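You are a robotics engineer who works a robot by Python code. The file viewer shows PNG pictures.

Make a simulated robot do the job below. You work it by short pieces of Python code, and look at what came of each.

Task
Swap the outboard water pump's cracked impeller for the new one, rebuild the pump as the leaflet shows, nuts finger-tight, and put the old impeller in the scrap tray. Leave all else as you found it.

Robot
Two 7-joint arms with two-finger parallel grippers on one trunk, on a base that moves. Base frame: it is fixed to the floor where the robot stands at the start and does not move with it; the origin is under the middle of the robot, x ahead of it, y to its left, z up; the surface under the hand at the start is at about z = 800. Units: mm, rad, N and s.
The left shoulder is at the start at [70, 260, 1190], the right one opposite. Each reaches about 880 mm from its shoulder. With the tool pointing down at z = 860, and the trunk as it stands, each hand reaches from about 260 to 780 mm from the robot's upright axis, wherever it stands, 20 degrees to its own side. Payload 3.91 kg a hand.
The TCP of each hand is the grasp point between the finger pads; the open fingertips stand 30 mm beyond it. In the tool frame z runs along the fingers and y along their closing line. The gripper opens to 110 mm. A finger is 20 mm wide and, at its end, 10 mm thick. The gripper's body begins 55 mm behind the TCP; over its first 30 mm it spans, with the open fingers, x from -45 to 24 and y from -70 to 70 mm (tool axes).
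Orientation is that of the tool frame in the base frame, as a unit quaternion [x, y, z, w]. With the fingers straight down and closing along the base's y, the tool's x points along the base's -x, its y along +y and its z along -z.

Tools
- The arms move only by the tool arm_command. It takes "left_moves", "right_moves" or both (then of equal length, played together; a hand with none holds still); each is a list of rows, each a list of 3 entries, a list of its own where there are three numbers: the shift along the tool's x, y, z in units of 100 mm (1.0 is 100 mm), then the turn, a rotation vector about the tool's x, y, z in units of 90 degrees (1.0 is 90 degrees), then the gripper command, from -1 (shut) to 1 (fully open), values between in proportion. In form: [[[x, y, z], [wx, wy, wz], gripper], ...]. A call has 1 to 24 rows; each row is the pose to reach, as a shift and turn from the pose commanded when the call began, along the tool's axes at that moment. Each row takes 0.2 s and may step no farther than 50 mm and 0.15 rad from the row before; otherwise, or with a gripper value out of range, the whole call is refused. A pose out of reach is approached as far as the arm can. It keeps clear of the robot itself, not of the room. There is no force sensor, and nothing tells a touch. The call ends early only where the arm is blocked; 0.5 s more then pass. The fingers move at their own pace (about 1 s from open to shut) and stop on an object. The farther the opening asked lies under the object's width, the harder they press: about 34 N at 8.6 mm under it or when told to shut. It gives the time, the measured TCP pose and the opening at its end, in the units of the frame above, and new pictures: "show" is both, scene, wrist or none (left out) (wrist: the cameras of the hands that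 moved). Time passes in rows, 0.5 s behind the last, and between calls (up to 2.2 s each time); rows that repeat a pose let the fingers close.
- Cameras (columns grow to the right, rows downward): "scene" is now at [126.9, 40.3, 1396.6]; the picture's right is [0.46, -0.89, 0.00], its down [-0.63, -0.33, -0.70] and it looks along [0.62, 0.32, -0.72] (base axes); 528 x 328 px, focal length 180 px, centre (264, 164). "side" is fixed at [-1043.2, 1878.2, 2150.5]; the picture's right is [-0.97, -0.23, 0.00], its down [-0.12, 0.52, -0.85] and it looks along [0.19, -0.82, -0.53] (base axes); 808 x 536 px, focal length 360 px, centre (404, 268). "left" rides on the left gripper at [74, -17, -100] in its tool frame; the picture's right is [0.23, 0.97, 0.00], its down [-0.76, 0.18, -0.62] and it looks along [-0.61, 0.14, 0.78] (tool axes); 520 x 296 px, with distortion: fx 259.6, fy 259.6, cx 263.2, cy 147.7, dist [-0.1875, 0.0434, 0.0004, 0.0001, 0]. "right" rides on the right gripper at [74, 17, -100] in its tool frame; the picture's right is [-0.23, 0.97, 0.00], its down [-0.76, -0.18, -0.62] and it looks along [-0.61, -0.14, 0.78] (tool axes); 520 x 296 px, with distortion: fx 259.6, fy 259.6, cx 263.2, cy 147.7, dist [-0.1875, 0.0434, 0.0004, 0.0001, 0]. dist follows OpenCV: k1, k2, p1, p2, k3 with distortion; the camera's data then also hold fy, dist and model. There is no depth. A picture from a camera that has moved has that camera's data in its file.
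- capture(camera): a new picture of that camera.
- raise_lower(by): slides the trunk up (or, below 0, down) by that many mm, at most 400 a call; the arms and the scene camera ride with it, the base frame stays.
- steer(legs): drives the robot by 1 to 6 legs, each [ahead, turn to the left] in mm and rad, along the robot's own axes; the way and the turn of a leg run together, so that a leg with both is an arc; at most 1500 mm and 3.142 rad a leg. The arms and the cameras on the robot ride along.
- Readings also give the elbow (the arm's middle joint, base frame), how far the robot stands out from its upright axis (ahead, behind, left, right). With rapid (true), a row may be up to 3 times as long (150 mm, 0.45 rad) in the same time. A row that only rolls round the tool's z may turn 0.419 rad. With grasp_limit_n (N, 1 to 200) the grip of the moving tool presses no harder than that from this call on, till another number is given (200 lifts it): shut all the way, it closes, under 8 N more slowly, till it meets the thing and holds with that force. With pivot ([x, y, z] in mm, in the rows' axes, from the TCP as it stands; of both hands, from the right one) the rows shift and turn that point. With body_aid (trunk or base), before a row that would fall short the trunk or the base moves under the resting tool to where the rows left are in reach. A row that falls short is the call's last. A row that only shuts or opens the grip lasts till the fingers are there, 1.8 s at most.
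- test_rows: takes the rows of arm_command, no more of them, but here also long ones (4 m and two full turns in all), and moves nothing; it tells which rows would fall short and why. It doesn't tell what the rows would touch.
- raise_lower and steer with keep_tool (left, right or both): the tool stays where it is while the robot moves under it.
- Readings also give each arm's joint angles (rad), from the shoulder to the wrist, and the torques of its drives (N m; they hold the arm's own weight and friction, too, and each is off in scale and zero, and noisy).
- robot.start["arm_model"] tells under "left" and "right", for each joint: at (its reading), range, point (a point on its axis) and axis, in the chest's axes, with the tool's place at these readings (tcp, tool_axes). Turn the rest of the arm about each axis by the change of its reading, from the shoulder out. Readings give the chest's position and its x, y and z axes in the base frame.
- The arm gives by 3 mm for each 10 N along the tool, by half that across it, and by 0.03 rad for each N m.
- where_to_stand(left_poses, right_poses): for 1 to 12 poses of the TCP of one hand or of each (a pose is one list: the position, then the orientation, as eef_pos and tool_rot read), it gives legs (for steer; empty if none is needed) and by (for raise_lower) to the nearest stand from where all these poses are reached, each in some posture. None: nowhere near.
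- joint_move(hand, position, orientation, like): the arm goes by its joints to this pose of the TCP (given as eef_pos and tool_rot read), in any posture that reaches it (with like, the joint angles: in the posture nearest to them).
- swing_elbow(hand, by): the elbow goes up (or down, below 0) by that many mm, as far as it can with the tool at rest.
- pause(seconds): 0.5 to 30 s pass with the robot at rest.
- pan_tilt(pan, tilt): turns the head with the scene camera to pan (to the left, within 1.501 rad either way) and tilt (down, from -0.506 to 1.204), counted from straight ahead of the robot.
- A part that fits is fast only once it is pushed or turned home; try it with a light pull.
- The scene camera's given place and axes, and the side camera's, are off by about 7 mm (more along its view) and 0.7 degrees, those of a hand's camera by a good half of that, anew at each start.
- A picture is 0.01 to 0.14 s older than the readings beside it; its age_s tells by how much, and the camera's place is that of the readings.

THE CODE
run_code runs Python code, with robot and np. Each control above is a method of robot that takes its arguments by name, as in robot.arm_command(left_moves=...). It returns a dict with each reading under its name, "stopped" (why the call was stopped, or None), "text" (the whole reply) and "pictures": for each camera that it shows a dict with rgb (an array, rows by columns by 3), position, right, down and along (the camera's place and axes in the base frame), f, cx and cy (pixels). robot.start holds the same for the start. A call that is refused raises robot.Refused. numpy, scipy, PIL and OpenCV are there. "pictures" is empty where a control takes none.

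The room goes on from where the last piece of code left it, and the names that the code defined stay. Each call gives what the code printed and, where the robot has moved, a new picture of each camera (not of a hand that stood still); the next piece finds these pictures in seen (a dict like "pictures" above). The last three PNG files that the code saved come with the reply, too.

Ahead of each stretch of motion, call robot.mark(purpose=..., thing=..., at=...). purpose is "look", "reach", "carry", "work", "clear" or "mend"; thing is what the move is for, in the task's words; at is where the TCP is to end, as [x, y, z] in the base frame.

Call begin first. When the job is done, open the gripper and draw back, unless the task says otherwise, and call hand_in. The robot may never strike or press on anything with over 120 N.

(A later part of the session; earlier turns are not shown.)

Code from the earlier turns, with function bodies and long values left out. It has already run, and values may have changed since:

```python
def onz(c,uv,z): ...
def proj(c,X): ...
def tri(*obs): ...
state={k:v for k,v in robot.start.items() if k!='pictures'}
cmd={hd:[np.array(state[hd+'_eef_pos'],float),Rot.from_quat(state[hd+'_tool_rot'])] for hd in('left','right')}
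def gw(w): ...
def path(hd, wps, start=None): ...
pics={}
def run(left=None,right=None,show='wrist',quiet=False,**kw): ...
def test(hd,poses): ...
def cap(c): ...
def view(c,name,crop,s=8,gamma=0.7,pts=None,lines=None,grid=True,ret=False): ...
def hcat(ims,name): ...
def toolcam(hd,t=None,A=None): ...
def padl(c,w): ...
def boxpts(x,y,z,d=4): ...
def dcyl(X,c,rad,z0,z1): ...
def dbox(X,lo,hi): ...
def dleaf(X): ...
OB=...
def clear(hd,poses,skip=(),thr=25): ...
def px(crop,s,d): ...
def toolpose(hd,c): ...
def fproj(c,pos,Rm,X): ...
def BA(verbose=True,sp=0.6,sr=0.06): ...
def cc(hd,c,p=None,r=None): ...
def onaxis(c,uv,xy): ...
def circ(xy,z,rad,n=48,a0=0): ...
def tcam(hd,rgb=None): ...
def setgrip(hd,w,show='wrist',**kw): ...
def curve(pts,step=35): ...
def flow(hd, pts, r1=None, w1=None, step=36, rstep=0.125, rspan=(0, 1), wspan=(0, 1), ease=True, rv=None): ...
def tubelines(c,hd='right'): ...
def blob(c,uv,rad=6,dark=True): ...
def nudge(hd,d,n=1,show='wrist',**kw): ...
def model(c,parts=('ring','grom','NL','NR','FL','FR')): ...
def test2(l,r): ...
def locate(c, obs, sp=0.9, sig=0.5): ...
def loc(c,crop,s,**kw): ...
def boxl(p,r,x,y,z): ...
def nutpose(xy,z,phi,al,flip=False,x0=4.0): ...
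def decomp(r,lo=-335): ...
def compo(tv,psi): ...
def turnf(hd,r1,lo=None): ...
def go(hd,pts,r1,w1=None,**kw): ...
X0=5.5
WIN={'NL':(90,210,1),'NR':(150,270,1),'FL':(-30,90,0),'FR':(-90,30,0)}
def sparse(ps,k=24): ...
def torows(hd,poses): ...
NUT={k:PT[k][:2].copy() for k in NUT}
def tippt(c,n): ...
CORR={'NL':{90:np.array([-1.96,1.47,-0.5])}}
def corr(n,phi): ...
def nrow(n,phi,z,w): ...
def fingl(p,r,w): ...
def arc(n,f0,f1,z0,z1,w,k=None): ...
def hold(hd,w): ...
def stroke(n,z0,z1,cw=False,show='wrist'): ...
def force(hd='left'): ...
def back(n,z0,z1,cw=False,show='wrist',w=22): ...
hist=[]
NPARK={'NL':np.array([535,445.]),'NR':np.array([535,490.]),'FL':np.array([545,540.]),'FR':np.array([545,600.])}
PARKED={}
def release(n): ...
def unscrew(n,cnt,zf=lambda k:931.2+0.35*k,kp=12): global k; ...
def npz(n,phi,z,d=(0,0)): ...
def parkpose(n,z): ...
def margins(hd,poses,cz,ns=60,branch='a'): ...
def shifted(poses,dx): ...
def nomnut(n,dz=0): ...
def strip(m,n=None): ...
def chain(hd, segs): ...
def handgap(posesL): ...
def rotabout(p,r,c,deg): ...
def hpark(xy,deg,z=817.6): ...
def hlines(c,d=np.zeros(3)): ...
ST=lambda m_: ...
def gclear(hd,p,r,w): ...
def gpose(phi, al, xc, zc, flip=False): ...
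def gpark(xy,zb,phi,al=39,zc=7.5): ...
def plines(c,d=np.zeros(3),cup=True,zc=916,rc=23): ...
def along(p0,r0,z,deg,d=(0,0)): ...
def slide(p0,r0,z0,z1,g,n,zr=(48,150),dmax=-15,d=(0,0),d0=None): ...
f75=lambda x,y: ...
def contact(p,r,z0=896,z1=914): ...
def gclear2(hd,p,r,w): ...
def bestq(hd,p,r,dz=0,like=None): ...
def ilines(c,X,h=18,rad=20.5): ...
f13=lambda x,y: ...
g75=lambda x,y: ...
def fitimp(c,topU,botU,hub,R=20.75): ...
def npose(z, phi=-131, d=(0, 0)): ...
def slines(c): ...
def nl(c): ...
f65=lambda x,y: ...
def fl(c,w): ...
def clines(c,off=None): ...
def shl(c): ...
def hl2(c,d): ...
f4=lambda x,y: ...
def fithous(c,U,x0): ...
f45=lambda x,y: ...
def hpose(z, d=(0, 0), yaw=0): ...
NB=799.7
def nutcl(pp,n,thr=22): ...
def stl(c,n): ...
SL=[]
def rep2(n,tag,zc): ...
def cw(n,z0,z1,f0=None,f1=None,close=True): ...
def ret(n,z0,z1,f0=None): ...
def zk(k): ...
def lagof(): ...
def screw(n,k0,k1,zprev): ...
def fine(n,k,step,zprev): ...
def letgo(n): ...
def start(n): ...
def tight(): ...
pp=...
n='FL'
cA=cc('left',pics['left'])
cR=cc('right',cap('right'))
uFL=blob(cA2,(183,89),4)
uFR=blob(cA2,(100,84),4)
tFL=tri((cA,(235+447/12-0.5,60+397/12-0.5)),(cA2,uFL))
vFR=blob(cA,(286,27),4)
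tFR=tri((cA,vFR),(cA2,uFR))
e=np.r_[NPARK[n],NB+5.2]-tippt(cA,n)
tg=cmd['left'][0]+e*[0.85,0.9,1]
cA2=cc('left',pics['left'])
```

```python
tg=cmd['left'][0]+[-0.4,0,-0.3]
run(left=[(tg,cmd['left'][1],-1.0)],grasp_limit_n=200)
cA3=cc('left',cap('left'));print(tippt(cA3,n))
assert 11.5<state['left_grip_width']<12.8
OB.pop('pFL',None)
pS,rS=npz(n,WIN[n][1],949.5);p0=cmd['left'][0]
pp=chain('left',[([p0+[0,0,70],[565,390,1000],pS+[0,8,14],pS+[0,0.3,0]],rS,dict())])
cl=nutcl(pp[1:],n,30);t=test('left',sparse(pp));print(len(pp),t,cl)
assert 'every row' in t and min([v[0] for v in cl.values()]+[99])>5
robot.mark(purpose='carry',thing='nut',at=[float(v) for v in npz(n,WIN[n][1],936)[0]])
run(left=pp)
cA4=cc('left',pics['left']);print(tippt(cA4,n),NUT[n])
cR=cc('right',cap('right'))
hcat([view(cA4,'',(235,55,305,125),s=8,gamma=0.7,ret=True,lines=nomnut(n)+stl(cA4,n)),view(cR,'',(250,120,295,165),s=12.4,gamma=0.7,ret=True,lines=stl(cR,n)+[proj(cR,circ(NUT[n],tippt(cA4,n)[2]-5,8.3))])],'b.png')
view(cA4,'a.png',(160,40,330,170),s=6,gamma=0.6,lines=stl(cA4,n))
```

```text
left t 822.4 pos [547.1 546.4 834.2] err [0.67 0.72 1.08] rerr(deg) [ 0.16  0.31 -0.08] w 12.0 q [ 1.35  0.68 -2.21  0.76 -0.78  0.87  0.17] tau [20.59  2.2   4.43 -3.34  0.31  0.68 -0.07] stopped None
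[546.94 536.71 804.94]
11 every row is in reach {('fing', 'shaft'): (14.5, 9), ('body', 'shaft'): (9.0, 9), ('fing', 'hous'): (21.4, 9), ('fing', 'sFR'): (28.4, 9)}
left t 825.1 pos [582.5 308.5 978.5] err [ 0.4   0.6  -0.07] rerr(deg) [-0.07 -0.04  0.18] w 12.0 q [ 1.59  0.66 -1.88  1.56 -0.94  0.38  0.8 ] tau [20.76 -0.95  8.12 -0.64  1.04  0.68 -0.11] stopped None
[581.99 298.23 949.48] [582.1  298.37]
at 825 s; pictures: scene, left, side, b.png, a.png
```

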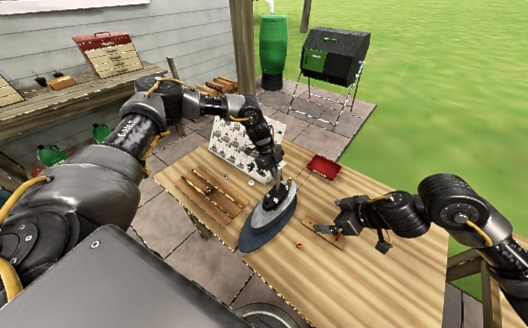

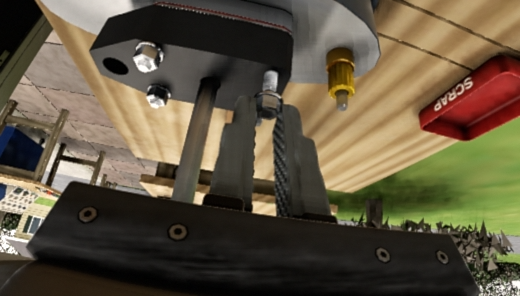

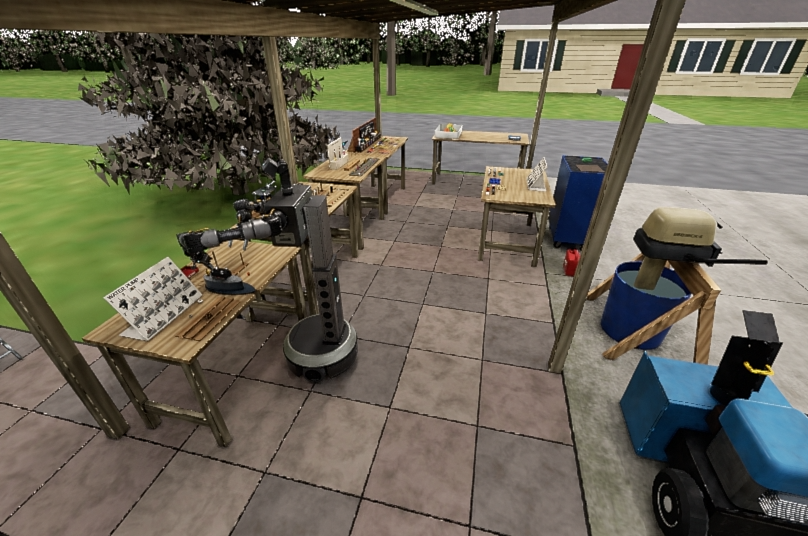

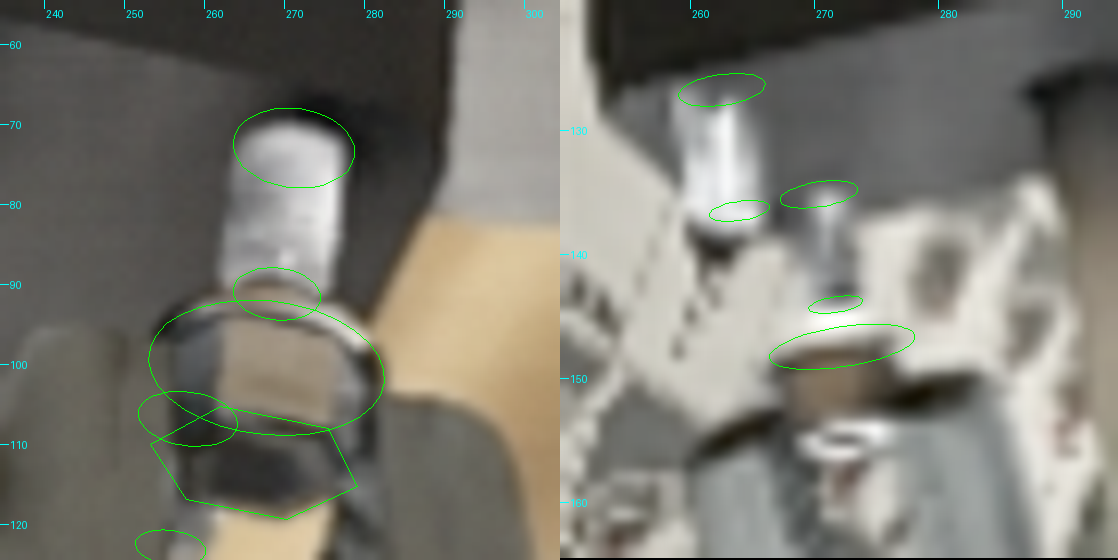

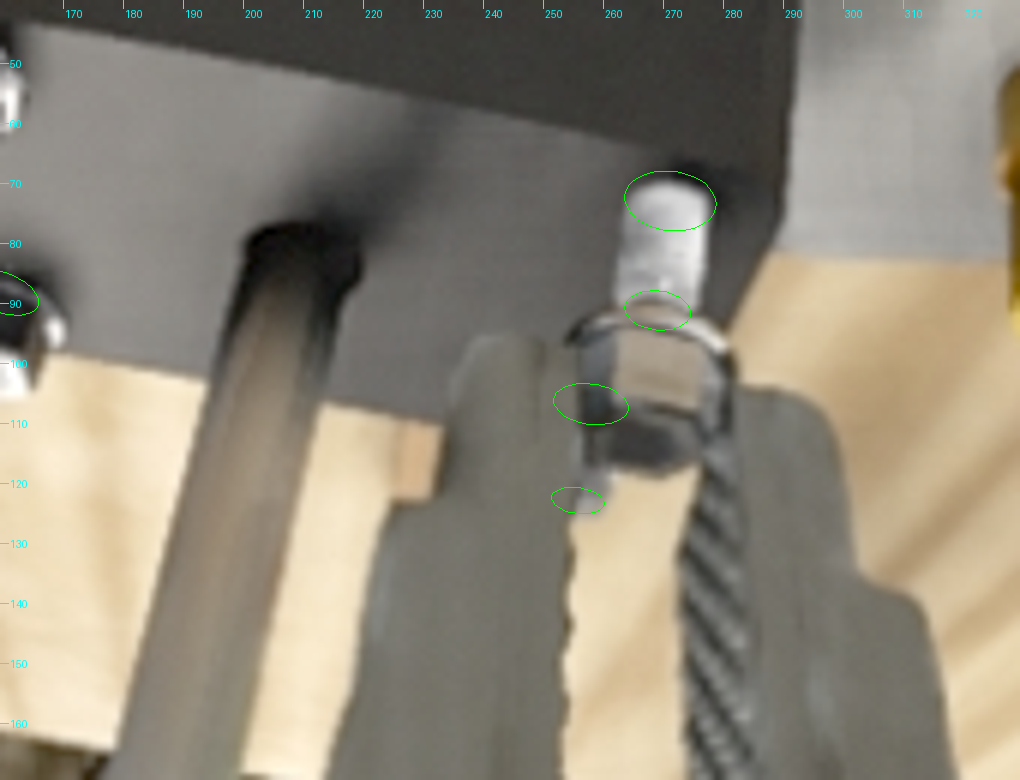

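```python
CORR['FL'][90]=np.array([0.0,0.4,0.0])
tq0=np.array(state['left_joint torques'])
run(left=[nrow(n,90,z,0) for z in(947,945.5,944,942)],quiet=True)
c_=cc('left',pics['left']);e=np.array(state['left_eef_pos'])-cmd['left'][0];print(e,tippt(c_,n),np.array(state['left_joint torques'])-tq0)
assert tippt(c_,n)[2]<943.7
run(left=[nrow(n,90,z,0) for z in(939.5,937,935.3)])
cA6=cc('left',pics['left']);print(tippt(cA6,n))
cR=cc('right',cap('right'))
hcat([view(cA6,'',(235,70,295,130),s=9,gamma=0.6,ret=True,lines=nomnut(n)),view(cR,'',(250,115,295,160),s=12,gamma=0.7,ret=True,lines=[proj(cR,circ(NUT[n],931.1,8.3))])],'a.png')
```

```text
[0.7  0.8  0.03] [583.34 298.27 942.83] [-1.07 -0.92 -0.2  -0.64 -0.07 -0.2   0.01]
left t 827.1 pos [582.5 308.8 966.4] err [0.4  0.8  2.03] rerr(deg) [-0.07  0.12  0.14] w 12.0 q [ 1.57  0.65 -1.88  1.54 -0.92  0.37  0.78] tau [19.23 -1.1   8.1  -0.82  1.3   0.29 -0.13] stopped None
[582.11 299.17 937.85]
at 827 s; pictures: scene, left, side, a.png
```

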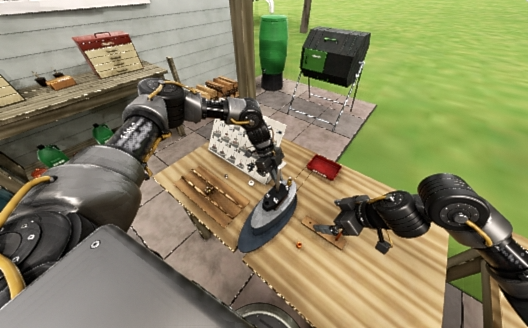

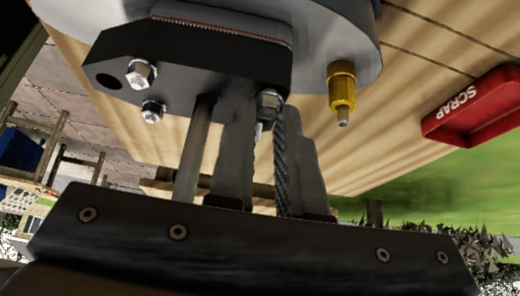

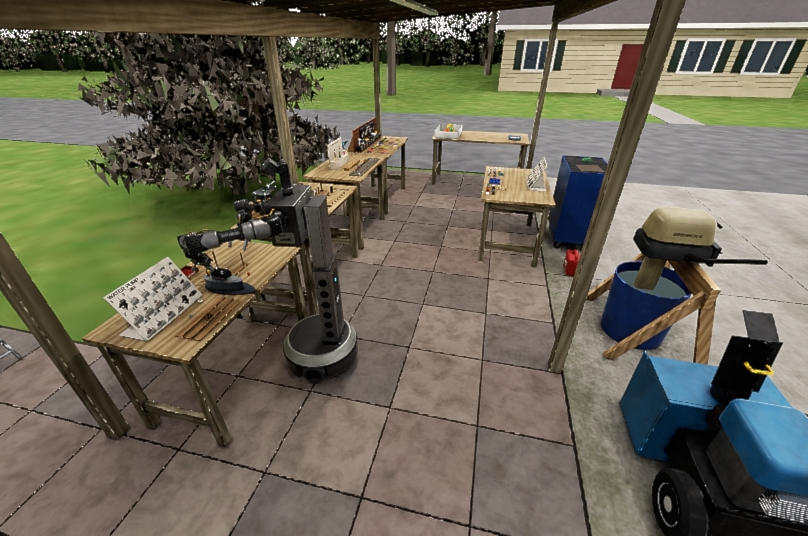

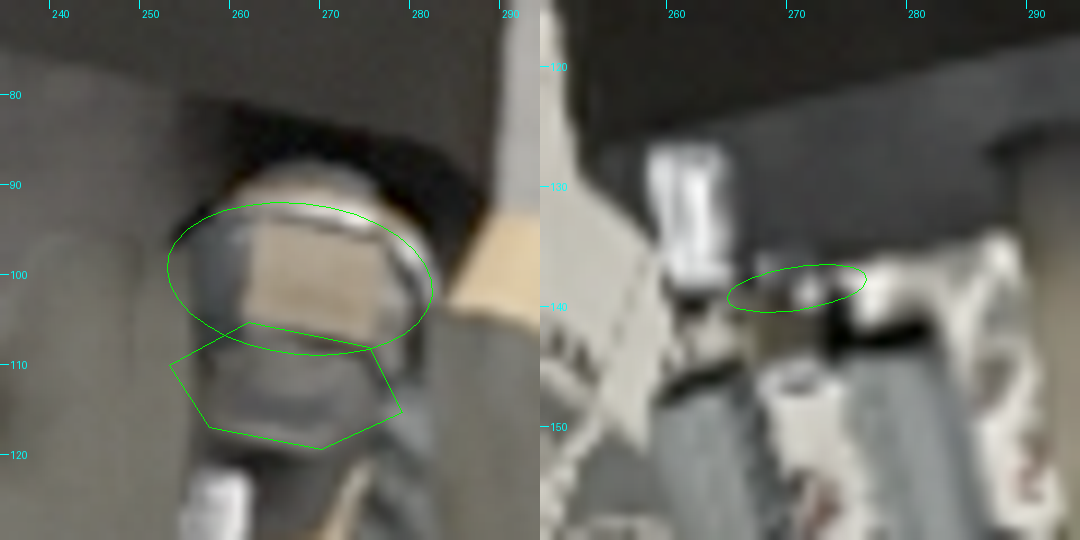

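```python
robot.mark(purpose='work',thing='nut',at=[float(v) for v in npz(n,WIN[n][0],931.3)[0]])
d=start(n);print('rose',d)
hcat([view(c,'',(235,75,295,135),s=4.5,gamma=0.6,ret=True,lines=nomnut(n)) for c in(SL[-3],hist[-1][0],SL[-2],SL[-1])],'a.png')
```

```text
cw z 936.6 dz 2.3 xy [-1.8  1. ] w 12.0 lag 0.26 [22.42  0.87  2.33 -4.39  0.   -0.32 -0.07] None
cw z 935.4 dz 1.0 xy [-0.5  0.5] w 12.3 lag 0.19 [24.93  0.85  1.37 -5.14 -0.58 -0.37 -0.1 ] None
pull z 935.7 dz -2.8 xy [-0.8  0.5] w 12.3 lag -0.15 [30.08  2.89  0.71 -6.38 -2.   -0.69 -0.06] None
rose 0.2809527619039045
at 839 s; pictures: scene, left, side, a.png
```

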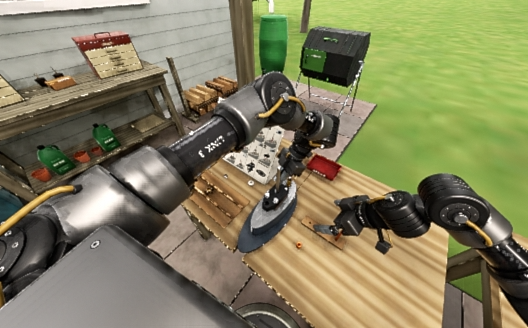

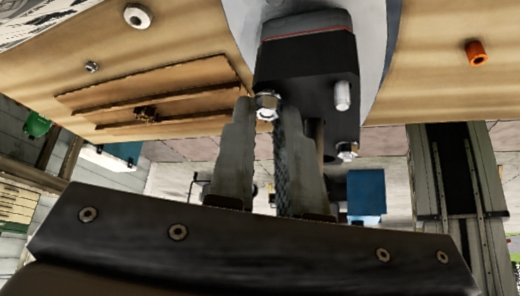

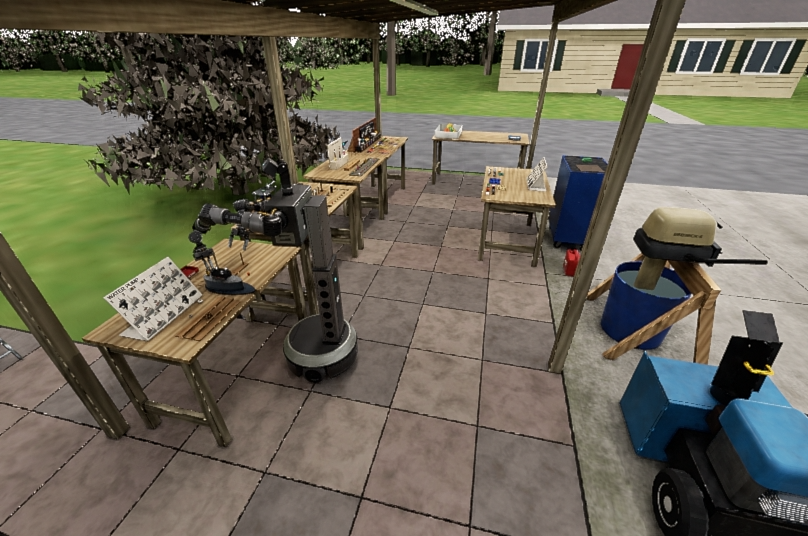

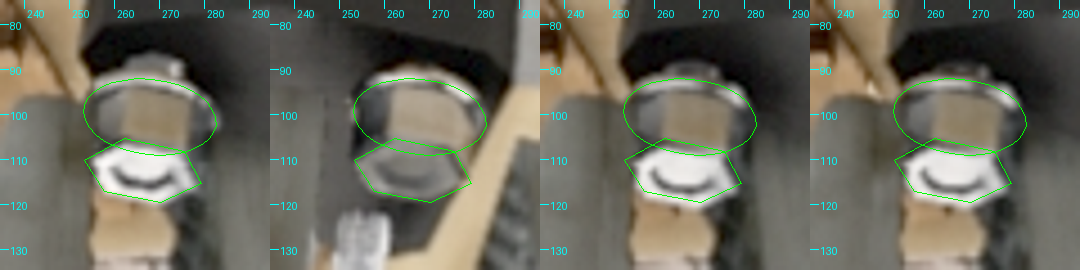

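```python
r_=screw(n,3,11,937);print(r_)
if r_[0]=='ok':
    r_=fine(n,12,60,zk(11)) or fine(n,13,30,zk(12)) or fine(n,14,30,931.2);print(r_)
hcat([view(h_[0],'',(245,78,290,128),s=2.3,gamma=0.6,ret=True,grid=False) for h_ in hist[-10:]],'a.png')
hcat([view(c,'',(240,78,295,128),s=5,gamma=0.6,ret=True,grid=False,lines=nomnut(n)) for c in SL[-4:]],'b.png')
```

```text
3 cw z 936.7 dz 2.1 xy [0.4 0.8] w 12.0 lag -0.2 [22.74  2.12  1.49 -4.02 -1.03 -0.2  -0.05] None
4 cw z 934.4 dz 0.2 xy [-0.5  1.2] w 11.9 lag 0.14 [26.91  0.81  1.6  -5.7  -0.95 -0.25 -0.11] None
5 cw z 935.2 dz 1.5 xy [0.1 0.7] w 12.3 lag 0.02 [23.96  1.49  1.17 -4.23 -1.22 -0.06 -0.11] None
6 cw z 933.9 dz 0.6 xy [-0.1  1.5] w 12.0 lag 0.19 [24.78  2.08  1.8  -5.21 -0.21 -0.71 -0.04] None
7 cw z 933.0 dz 0.1 xy [-0.3 -0.2] w 12.1 lag 0.05 [24.37  1.08  1.4  -4.56 -0.78 -0.29 -0.18] None
8 cw z 933.0 dz 0.5 xy [-0.2  1.5] w 12.0 lag -0.08 [25.64  1.83  1.19 -5.78 -0.63 -0.73 -0.06] None
9 cw z 933.0 dz 0.9 xy [1.3 0.2] w 12.1 lag 0.04 [23.69  1.72  0.66 -3.91 -1.42 -0.12 -0.11] None
10 cw z 932.3 dz 0.6 xy [-0.4 -0.1] w 12.3 lag -0.04 [22.5   1.81  1.18 -3.71 -1.12 -0.14 -0.13] None
11 cw z 932.1 dz 0.8 xy [-0.5  1. ] w 12.2 lag -0.32 [24.69  2.36  1.85 -4.96 -0.57 -0.24 -0.09] None
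('ok', 11)
12 30 cw z 931.1 dz -0.2 xy [-0.6  0.9] w 12.0 lag 0.1 [25.64 -1.52  5.26 -4.27 -0.18  1.06 -0.09] None
12 -30 cw z 930.7 dz -0.2 xy [-0.7  0.5] w 12.0 lag 0.12 [25.23  0.85  2.16 -5.95 -0.43 -0.56 -0.14] None
13 60 cw z 932.4 dz 1.2 xy [ 0.  -0.1] w 12.3 lag 0.31 [23.01 -1.75  6.98 -1.15  0.89  0.27 -0.36] None
('tight?', 13, np.int64(60))
at 922 s; pictures: scene, left, side, a.png, b.png
```

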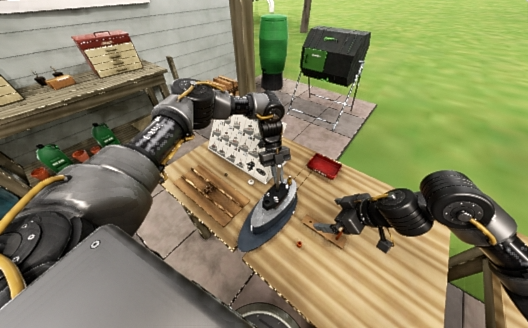

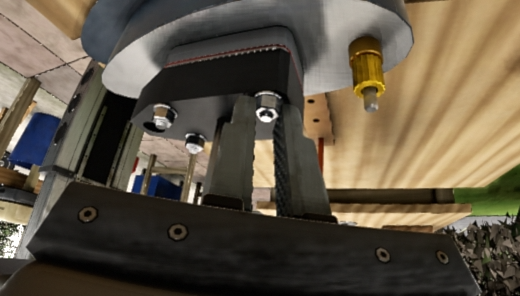

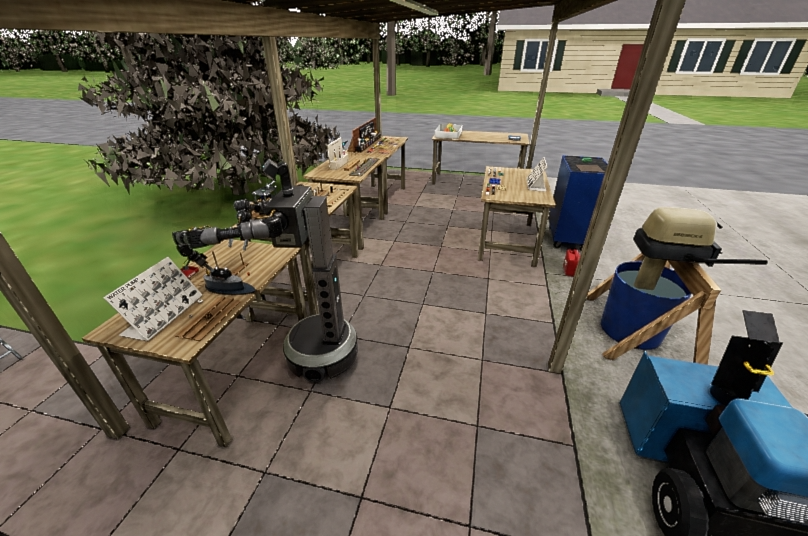

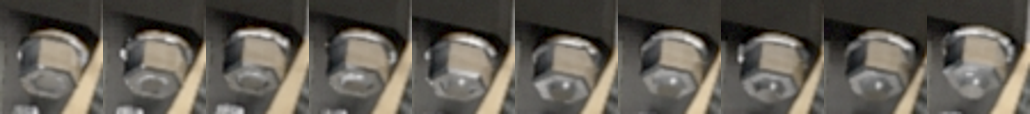

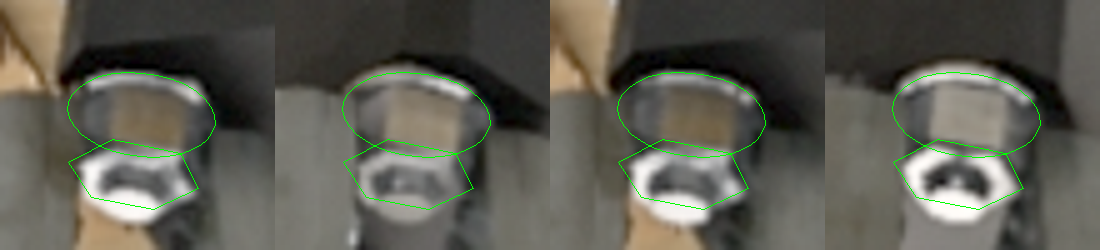

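```python
cw(n,931.0,931.0,60,55,close=False)
assert state['left_grip_width']>12.55
letgo('FL');n='FR'
p0=cmd['left'][0];pP,rP=parkpose(n,804.9+16)
pp=chain('left',[([p0+[3,5,34],[570,400,1005],[535,575,930],pP+[0,0,40],pP],rP,dict(rspan=(0.15,0.8)))])
cl=clear('left',pp);t=test('left',sparse(pp));print(len(pp),t,cl)
assert 'every row' in t and min(v[0] for v in cl.values())>5
robot.mark(purpose='reach',thing='nut',at=[float(v) for v in parkpose(n,804.9)[0]])
run(left=pp)
cA=cc('left',pics['left']);print(tippt(cA,n))
view(cA,'a.png',(235,55,305,125),s=12,gamma=0.7,lines=[proj(cA,circ(NPARK[n],801.3,8.3)),proj(cA,circ(NPARK[n],809,7,6,50))])
```

```text
cw z 932.5 dz 1.5 xy [0.  0.2] w 12.9 lag 0.54 [22.58 -1.65  6.28 -1.37  0.45  0.46 -0.3 ] None
16 every row is in reach {('fing', 'shaft'): (20.8, 0), ('fing', 'hous'): (20.0, 0), ('fing', 'sFL'): (11.2, 0), ('fing', 'sFR'): (24.7, 0), ('fing', 'nFL'): (10.9, 0), ('fing', 'table'): (19.8, 15), ('fing', 'board'): (21.4, 15), ('fing', 'pFR'): (10.4, 15)}
left t 927.6 pos [531.9 589.8 850.6] err [-2.33 -0.53  0.63] rerr(deg) [-0.24 -0.02 -0.2 ] w 22.6 q [ 1.23  1.08 -1.76  1.25 -0.67  0.3   0.94] tau [16.08  5.88  7.29 -0.49  0.91  0.5  -0.05] stopped None
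[538.5  583.63 822.09]
at 928 s; pictures: scene, left, side, a.png
```

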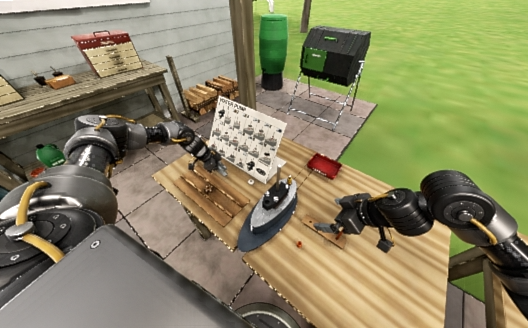

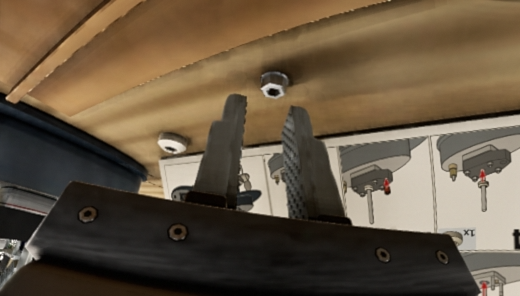

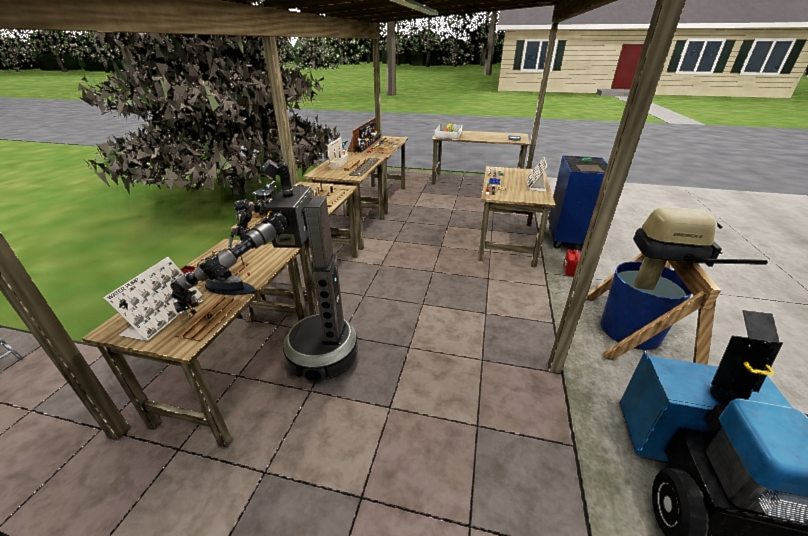

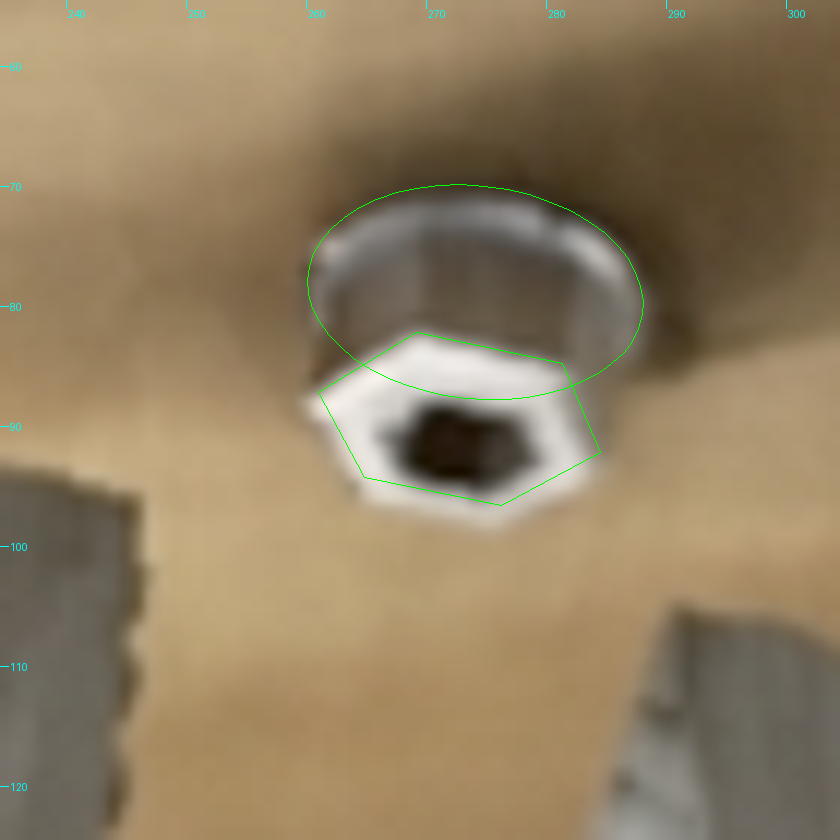

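```python
e=np.r_[NPARK[n]+[0.4,-0.3],NB+5.4]-tippt(cA,n);print(e)
tg=cmd['left'][0]+e*[0.75,0.9,1]
run(left=path('left',[dict(p=tg+[0,0,7],n=1),dict(p=tg,n=1)]))
cA2=cc('left',pics['left']);print(tippt(cA2,n))
view(cA2,'a.png',(235,75,295,135),s=12,gamma=0.7,lines=nomnut(n))
```

```text
[  3.2    0.47 -16.99]
left t 928.5 pos [535.  592.4 831.9] err [-1.63  1.65 -1.08] rerr(deg) [-0.24 -0.02 -0.2 ] w 22.6 q [ 1.19  1.04 -1.76  1.19 -0.64  0.32  0.93] tau [16.27  6.29  6.82 -0.65  1.01  0.5  -0.05] stopped None
[541.63 585.71 803.64]
at 929 s; pictures: scene, left, side, a.png
```

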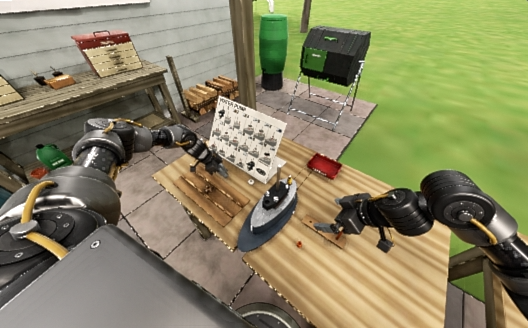

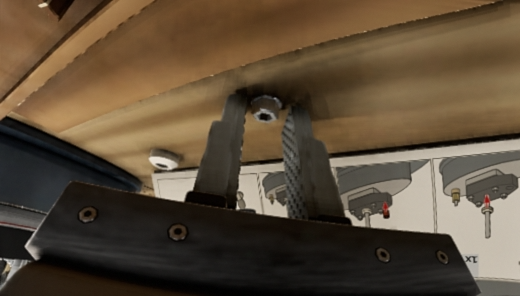

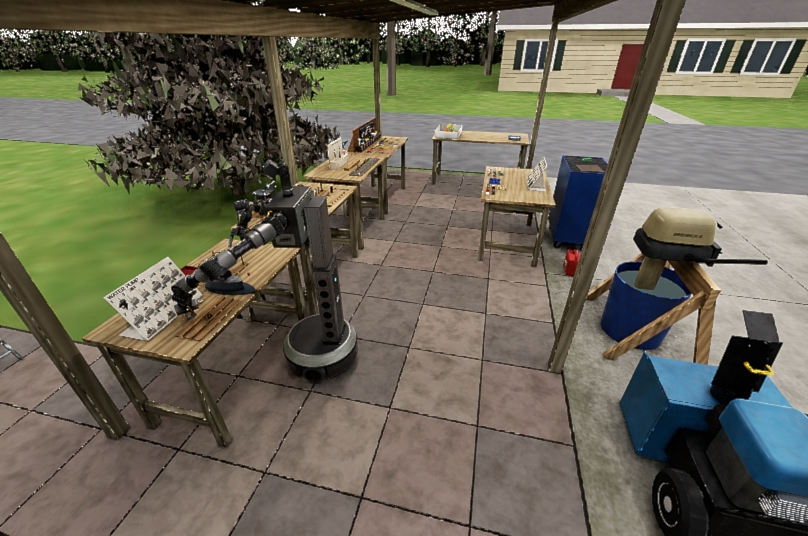

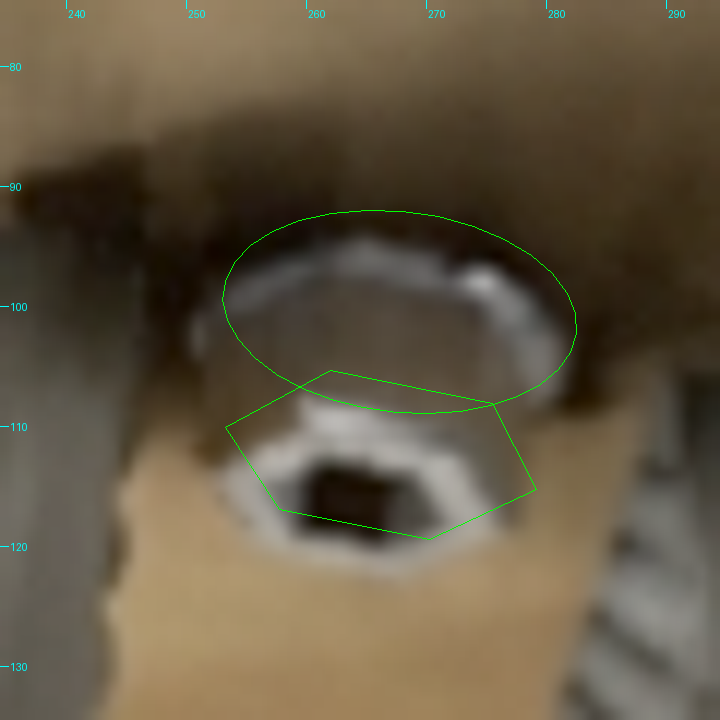

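```python
tg=cmd['left'][0]+[0.1,-1.4,1.3]
run(left=[(tg,cmd['left'][1],gw(23)),(tg,cmd['left'][1],-1.0)],grasp_limit_n=200)
cA3=cc('left',cap('left'));print(tippt(cA3,n))
assert 11.5<state['left_grip_width']<12.8
OB.pop('pFR',None)
pS,rS=npz(n,WIN[n][1],949.5);p0=cmd['left'][0]
pm,rm=nutpose([590,315],968,35,28,0,X0)
pp=chain('left',[([p0+[0,0,70],[572,410,1015],pm],rm,dict(rspan=(0.3,1))),([pS+[3,2,8],pS+[0,0.3,0]],rS,dict(ease=False,step=22))])
cl=nutcl(pp[1:],n,30);t=test('left',sparse(pp));print(len(pp),t,cl)
view(cA3,'c.png',(235,75,295,135),s=12,gamma=0.7,lines=nomnut(n))
assert 'every row' in t and min([v[0] for v in cl.values()]+[99])>5
robot.mark(purpose='carry',thing='nut',at=[float(v) for v in npz(n,WIN[n][1],936)[0]])
run(left=pp)
cA4=cc('left',pics['left']);print(tippt(cA4,n),NUT[n])
cR=cc('right',cap('right'))
hcat([view(cA4,'',(235,55,305,125),s=8,gamma=0.7,ret=True,lines=nomnut(n)+stl(cA4,n)),view(cR,'',(243,115,288,160),s=12.4,gamma=0.7,ret=True,lines=stl(cR,n)+[proj(cR,circ(NUT[n],tippt(cA4,n)[2]-5,8.3))])],'b.png')
view(cA4,'a.png',(220,30,390,160),s=6,gamma=0.6,lines=stl(cA4,n))
```

```text
left t 929.2 pos [535.8 588.5 833.8] err [-0.93 -0.85 -0.48] rerr(deg) [-0.03  0.06  0.09] w 12.0 q [ 1.19  1.04 -1.75  1.21 -0.64  0.3   0.94] tau [16.31  6.17  6.82 -0.61  0.97  0.58 -0.09] stopped None
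[542.59 582.94 804.98]
20 every row is in reach {('fing', 'shaft'): (13.6, 17), ('fing', 'sFL'): (18.5, 17), ('fing', 'nFL'): (18.6, 18), ('body', 'shaft'): (10.2, 18), ('fing', 'hous'): (21.4, 18)}
left t 933.7 pos [589.5 264.5 977.3] err [ 0.1   0.53 -1.27] rerr(deg) [ 0.05  0.06 -0.03] w 12.0 q [ 1.69  0.16 -2.19  1.07 -1.26  0.84 -0.36] tau [23.69 -0.83  5.28 -3.08 -0.06  0.81 -0.09] stopped None
[581.52 259.01 948.68] [581.41 259.05]
at 934 s; pictures: scene, left, side, c.png, b.png, a.png
```

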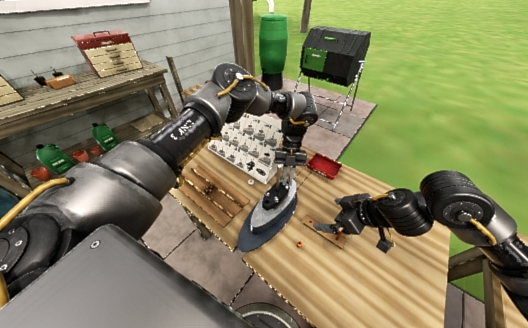

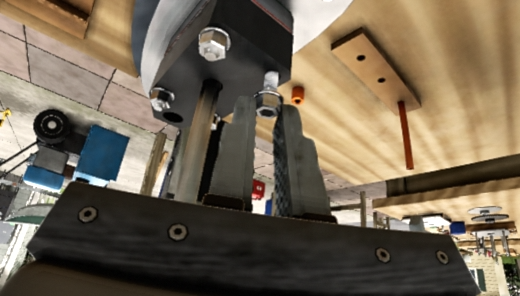

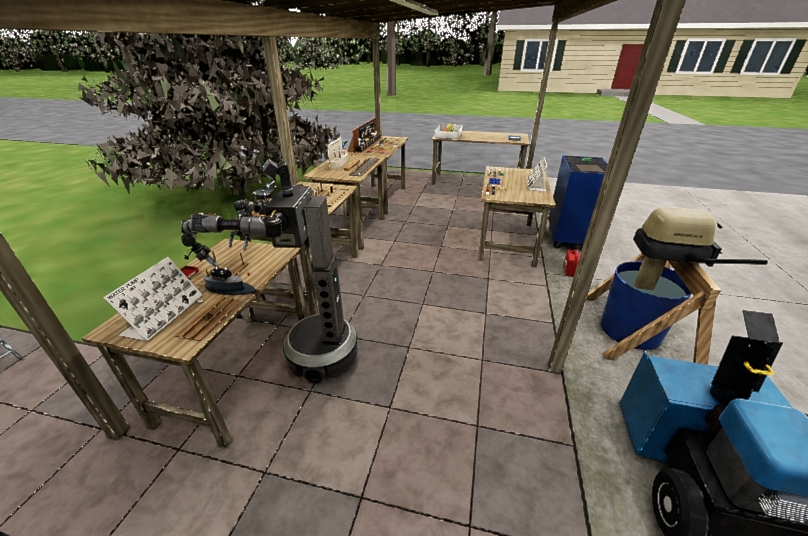

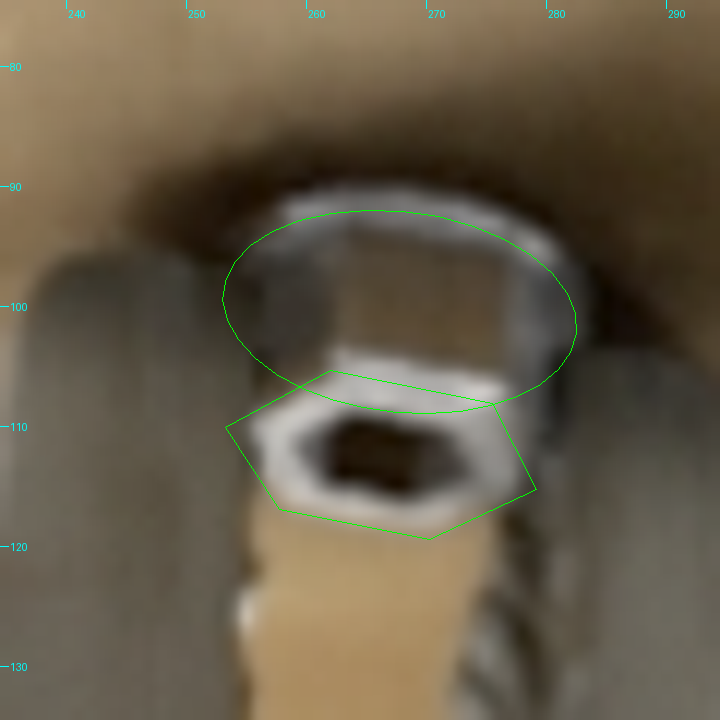

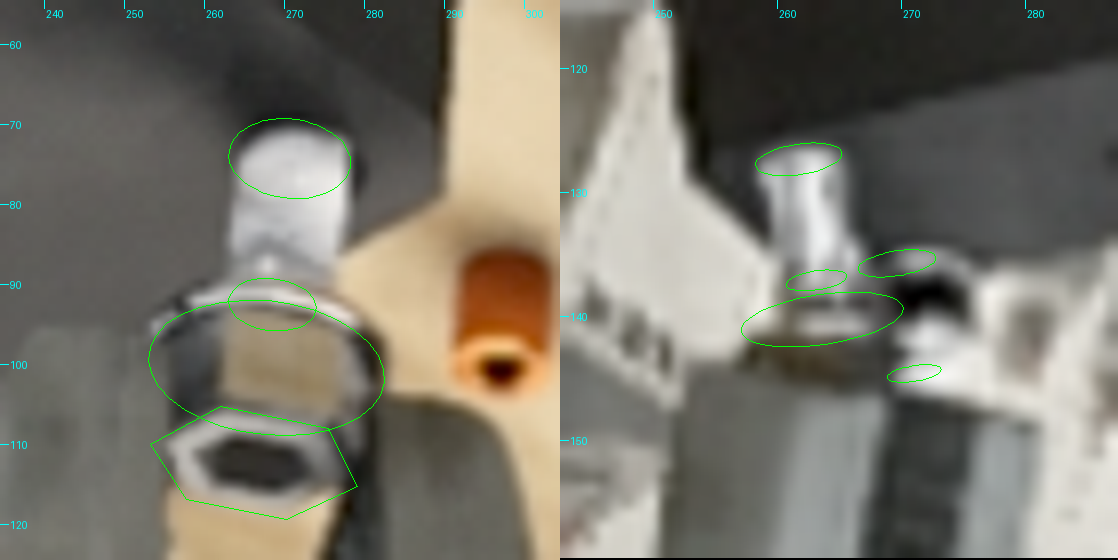

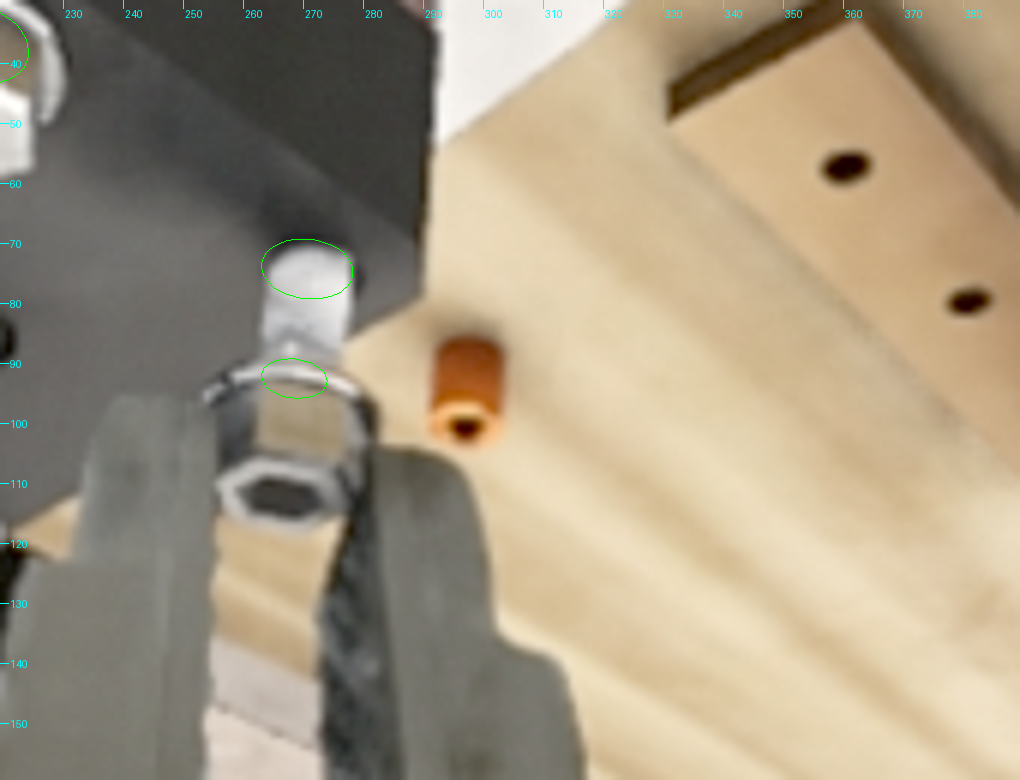

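```python
CORR['FR'][30]=np.array([-0.7,0.3,0.0])
tq0=np.array(state['left_joint torques'])
run(left=[nrow(n,30,z,0) for z in(947.5,946,944.5,942.5)],quiet=True)
c_=cc('left',pics['left']);e=np.array(state['left_eef_pos'])-cmd['left'][0];print(e,tippt(c_,n),np.array(state['left_joint torques'])-tq0)
assert tippt(c_,n)[2]<943.7
run(left=[nrow(n,30,z,0) for z in(939.5,937,935.5)])
cA6=cc('left',pics['left']);print(tippt(cA6,n))
cR=cc('right',cap('right'))
hcat([view(cA6,'',(235,70,295,130),s=9,gamma=0.6,ret=True,lines=nomnut(n)),view(cR,'',(243,112,288,157),s=12,gamma=0.7,ret=True,lines=[proj(cR,circ(NUT[n],931.1,8.3))])],'a.png')
```

```text
[-0.1  -0.07  0.83] [579.93 259.32 943.67] [-0.9  -0.23 -0.01 -0.08 -0.01 -0.21  0.04]
left t 935.7 pos [589.1 261.6 965.4] err [ 0.4  -2.37  0.83] rerr(deg) [-0.16 -0.    0.03] w 11.9 q [ 1.66  0.16 -2.19  1.06 -1.25  0.83 -0.36] tau [22.37 -0.33  3.95 -2.97 -0.47  0.24 -0.1 ] stopped None
[580.74 257.63 936.18]
at 936 s; pictures: scene, left, side, a.png
```

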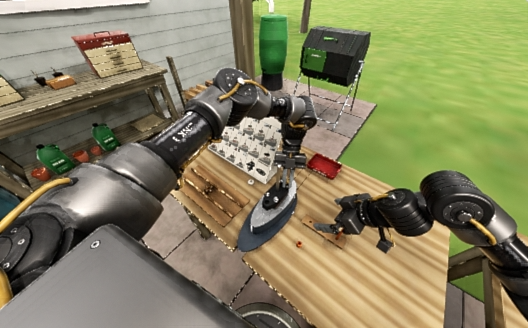

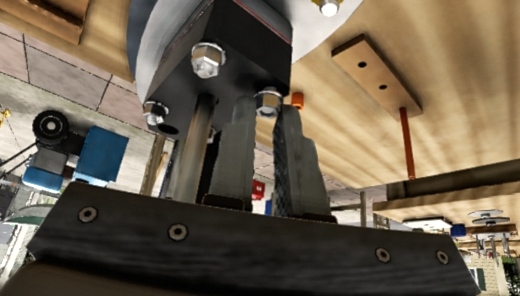

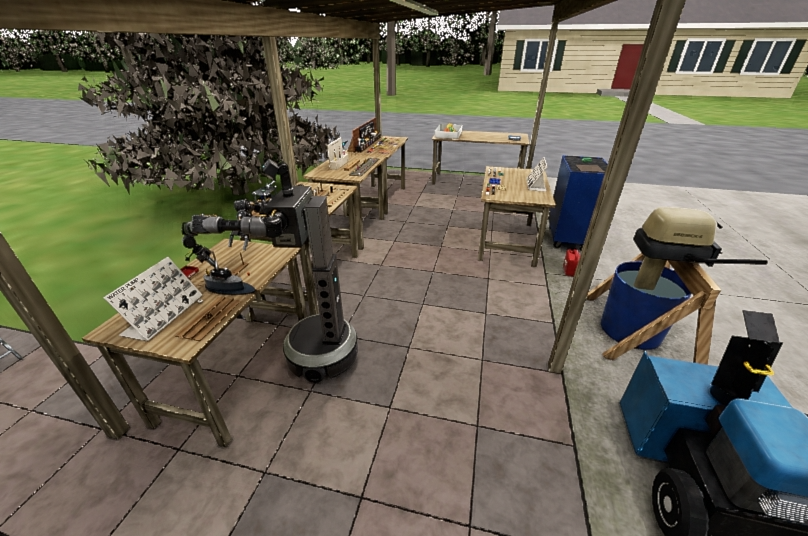

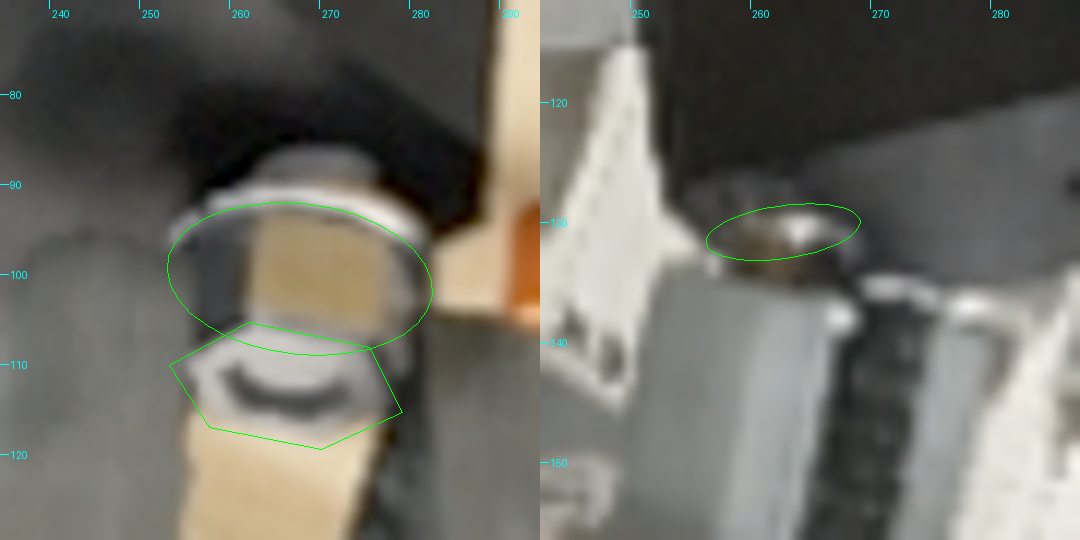

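```python
CORR['FR'][30]=np.array([-0.2,0.4,0.0])
robot.mark(purpose='work',thing='nut',at=[float(v) for v in npz(n,WIN[n][0],931.3)[0]])
d=start(n);print('rose',d)
assert d<1.8 and 11.5<state['left_grip_width']<12.9
r_=screw(n,3,11,937);print(r_)
if r_[0]=='ok':
    r_=fine(n,12,60,zk(11)) or fine(n,13,30,zk(12)) or fine(n,14,30,931.2);print(r_)
hcat([view(h_[0],'',(245,78,290,128),s=2.3,gamma=0.6,ret=True,grid=False) for h_ in hist[-10:]],'a.png')
hcat([view(c,'',(240,78,295,128),s=5,gamma=0.6,ret=True,grid=False,lines=nomnut(n)) for c in SL[-4:]],'b.png')
```

```text
cw z 936.1 dz 1.8 xy [1.  1.4] w 12.0 lag 0.14 [18.18  1.14  3.89 -1.19 -0.29  1.08 -0.07] None
cw z 935.7 dz 1.3 xy [ 0.9 -0.1] w 12.1 lag -0.39 [20.34  2.51  2.25 -2.77 -1.9   0.43 -0.07] None
pull z 935.7 dz -2.8 xy [ 0.8 -0. ] w 12.1 lag -0.43 [24.94  3.32  3.32 -2.19 -2.99  0.7  -0.15] None
rose 0.012679737032044613
3 cw z 935.1 dz 0.5 xy [ 0.5 -0.4] w 12.1 lag -0.12 [20.7   1.67  3.25 -2.41 -1.32  0.45 -0.1 ] None
4 cw z 934.0 dz -0.1 xy [-0.3  1. ] w 12.4 lag -0.22 [18.9   1.1   3.42 -1.93 -0.82  0.78 -0.1 ] None
5 cw z 933.9 dz 0.1 xy [-0.3 -0.3] w 12.2 lag -0.17 [20.65  1.27  3.64 -2.13 -1.25  0.66 -0.07] None
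6 cw z 933.3 dz -0.0 xy [ 0.3 -0.4] w 12.1 lag -0.2 [20.08  1.63  3.17 -2.2  -1.41  0.63 -0.12] None
7 cw z 933.2 dz 0.3 xy [0.4 0.4] w 11.9 lag -0.05 [21.85  2.61  2.92 -2.96 -1.63  0.19 -0.11] None
8 cw z 933.0 dz 0.4 xy [ 0.4 -0.5] w 12.2 lag -0.27 [20.29  1.63  3.94 -2.15 -1.03  0.62 -0.14] None
9 cw z 932.3 dz 0.2 xy [-0.4  0.4] w 12.1 lag -0.1 [20.44  2.22  2.36 -2.32 -1.89  0.56 -0.12] None
10 cw z 932.6 dz 0.9 xy [0.  0.4] w 12.0 lag 0.2 [23.12  1.65  4.17 -2.61 -1.92  0.59 -0.06] None
11 cw z 930.8 dz -0.5 xy [ 0.3 -0.6] w 12.1 lag -0.26 [22.13  2.7   2.52 -2.71 -2.11  0.17 -0.11] None
('ok', 11)
12 -30 cw z 932.0 dz 0.8 xy [ 1.5 -0.7] w 11.8 lag 0.36 [22.99  2.04  0.39 -3.53 -2.03  0.14 -0.12] None
12 -90 cw z 930.9 dz -0.0 xy [ 0.3 -0.1] w 11.8 lag 0.16 [21.76  3.03  1.35 -2.41 -2.3   0.13 -0.13] None
13 0 cw z 930.6 dz -0.5 xy [ 2.2 -0.4] w 12.1 lag 0.78 [22.85  1.7   1.19 -3.17 -1.33  0.27 -0.34] None
('tight?', 13, np.int64(0))
at 1031 s; pictures: scene, left, side, a.png, b.png
```

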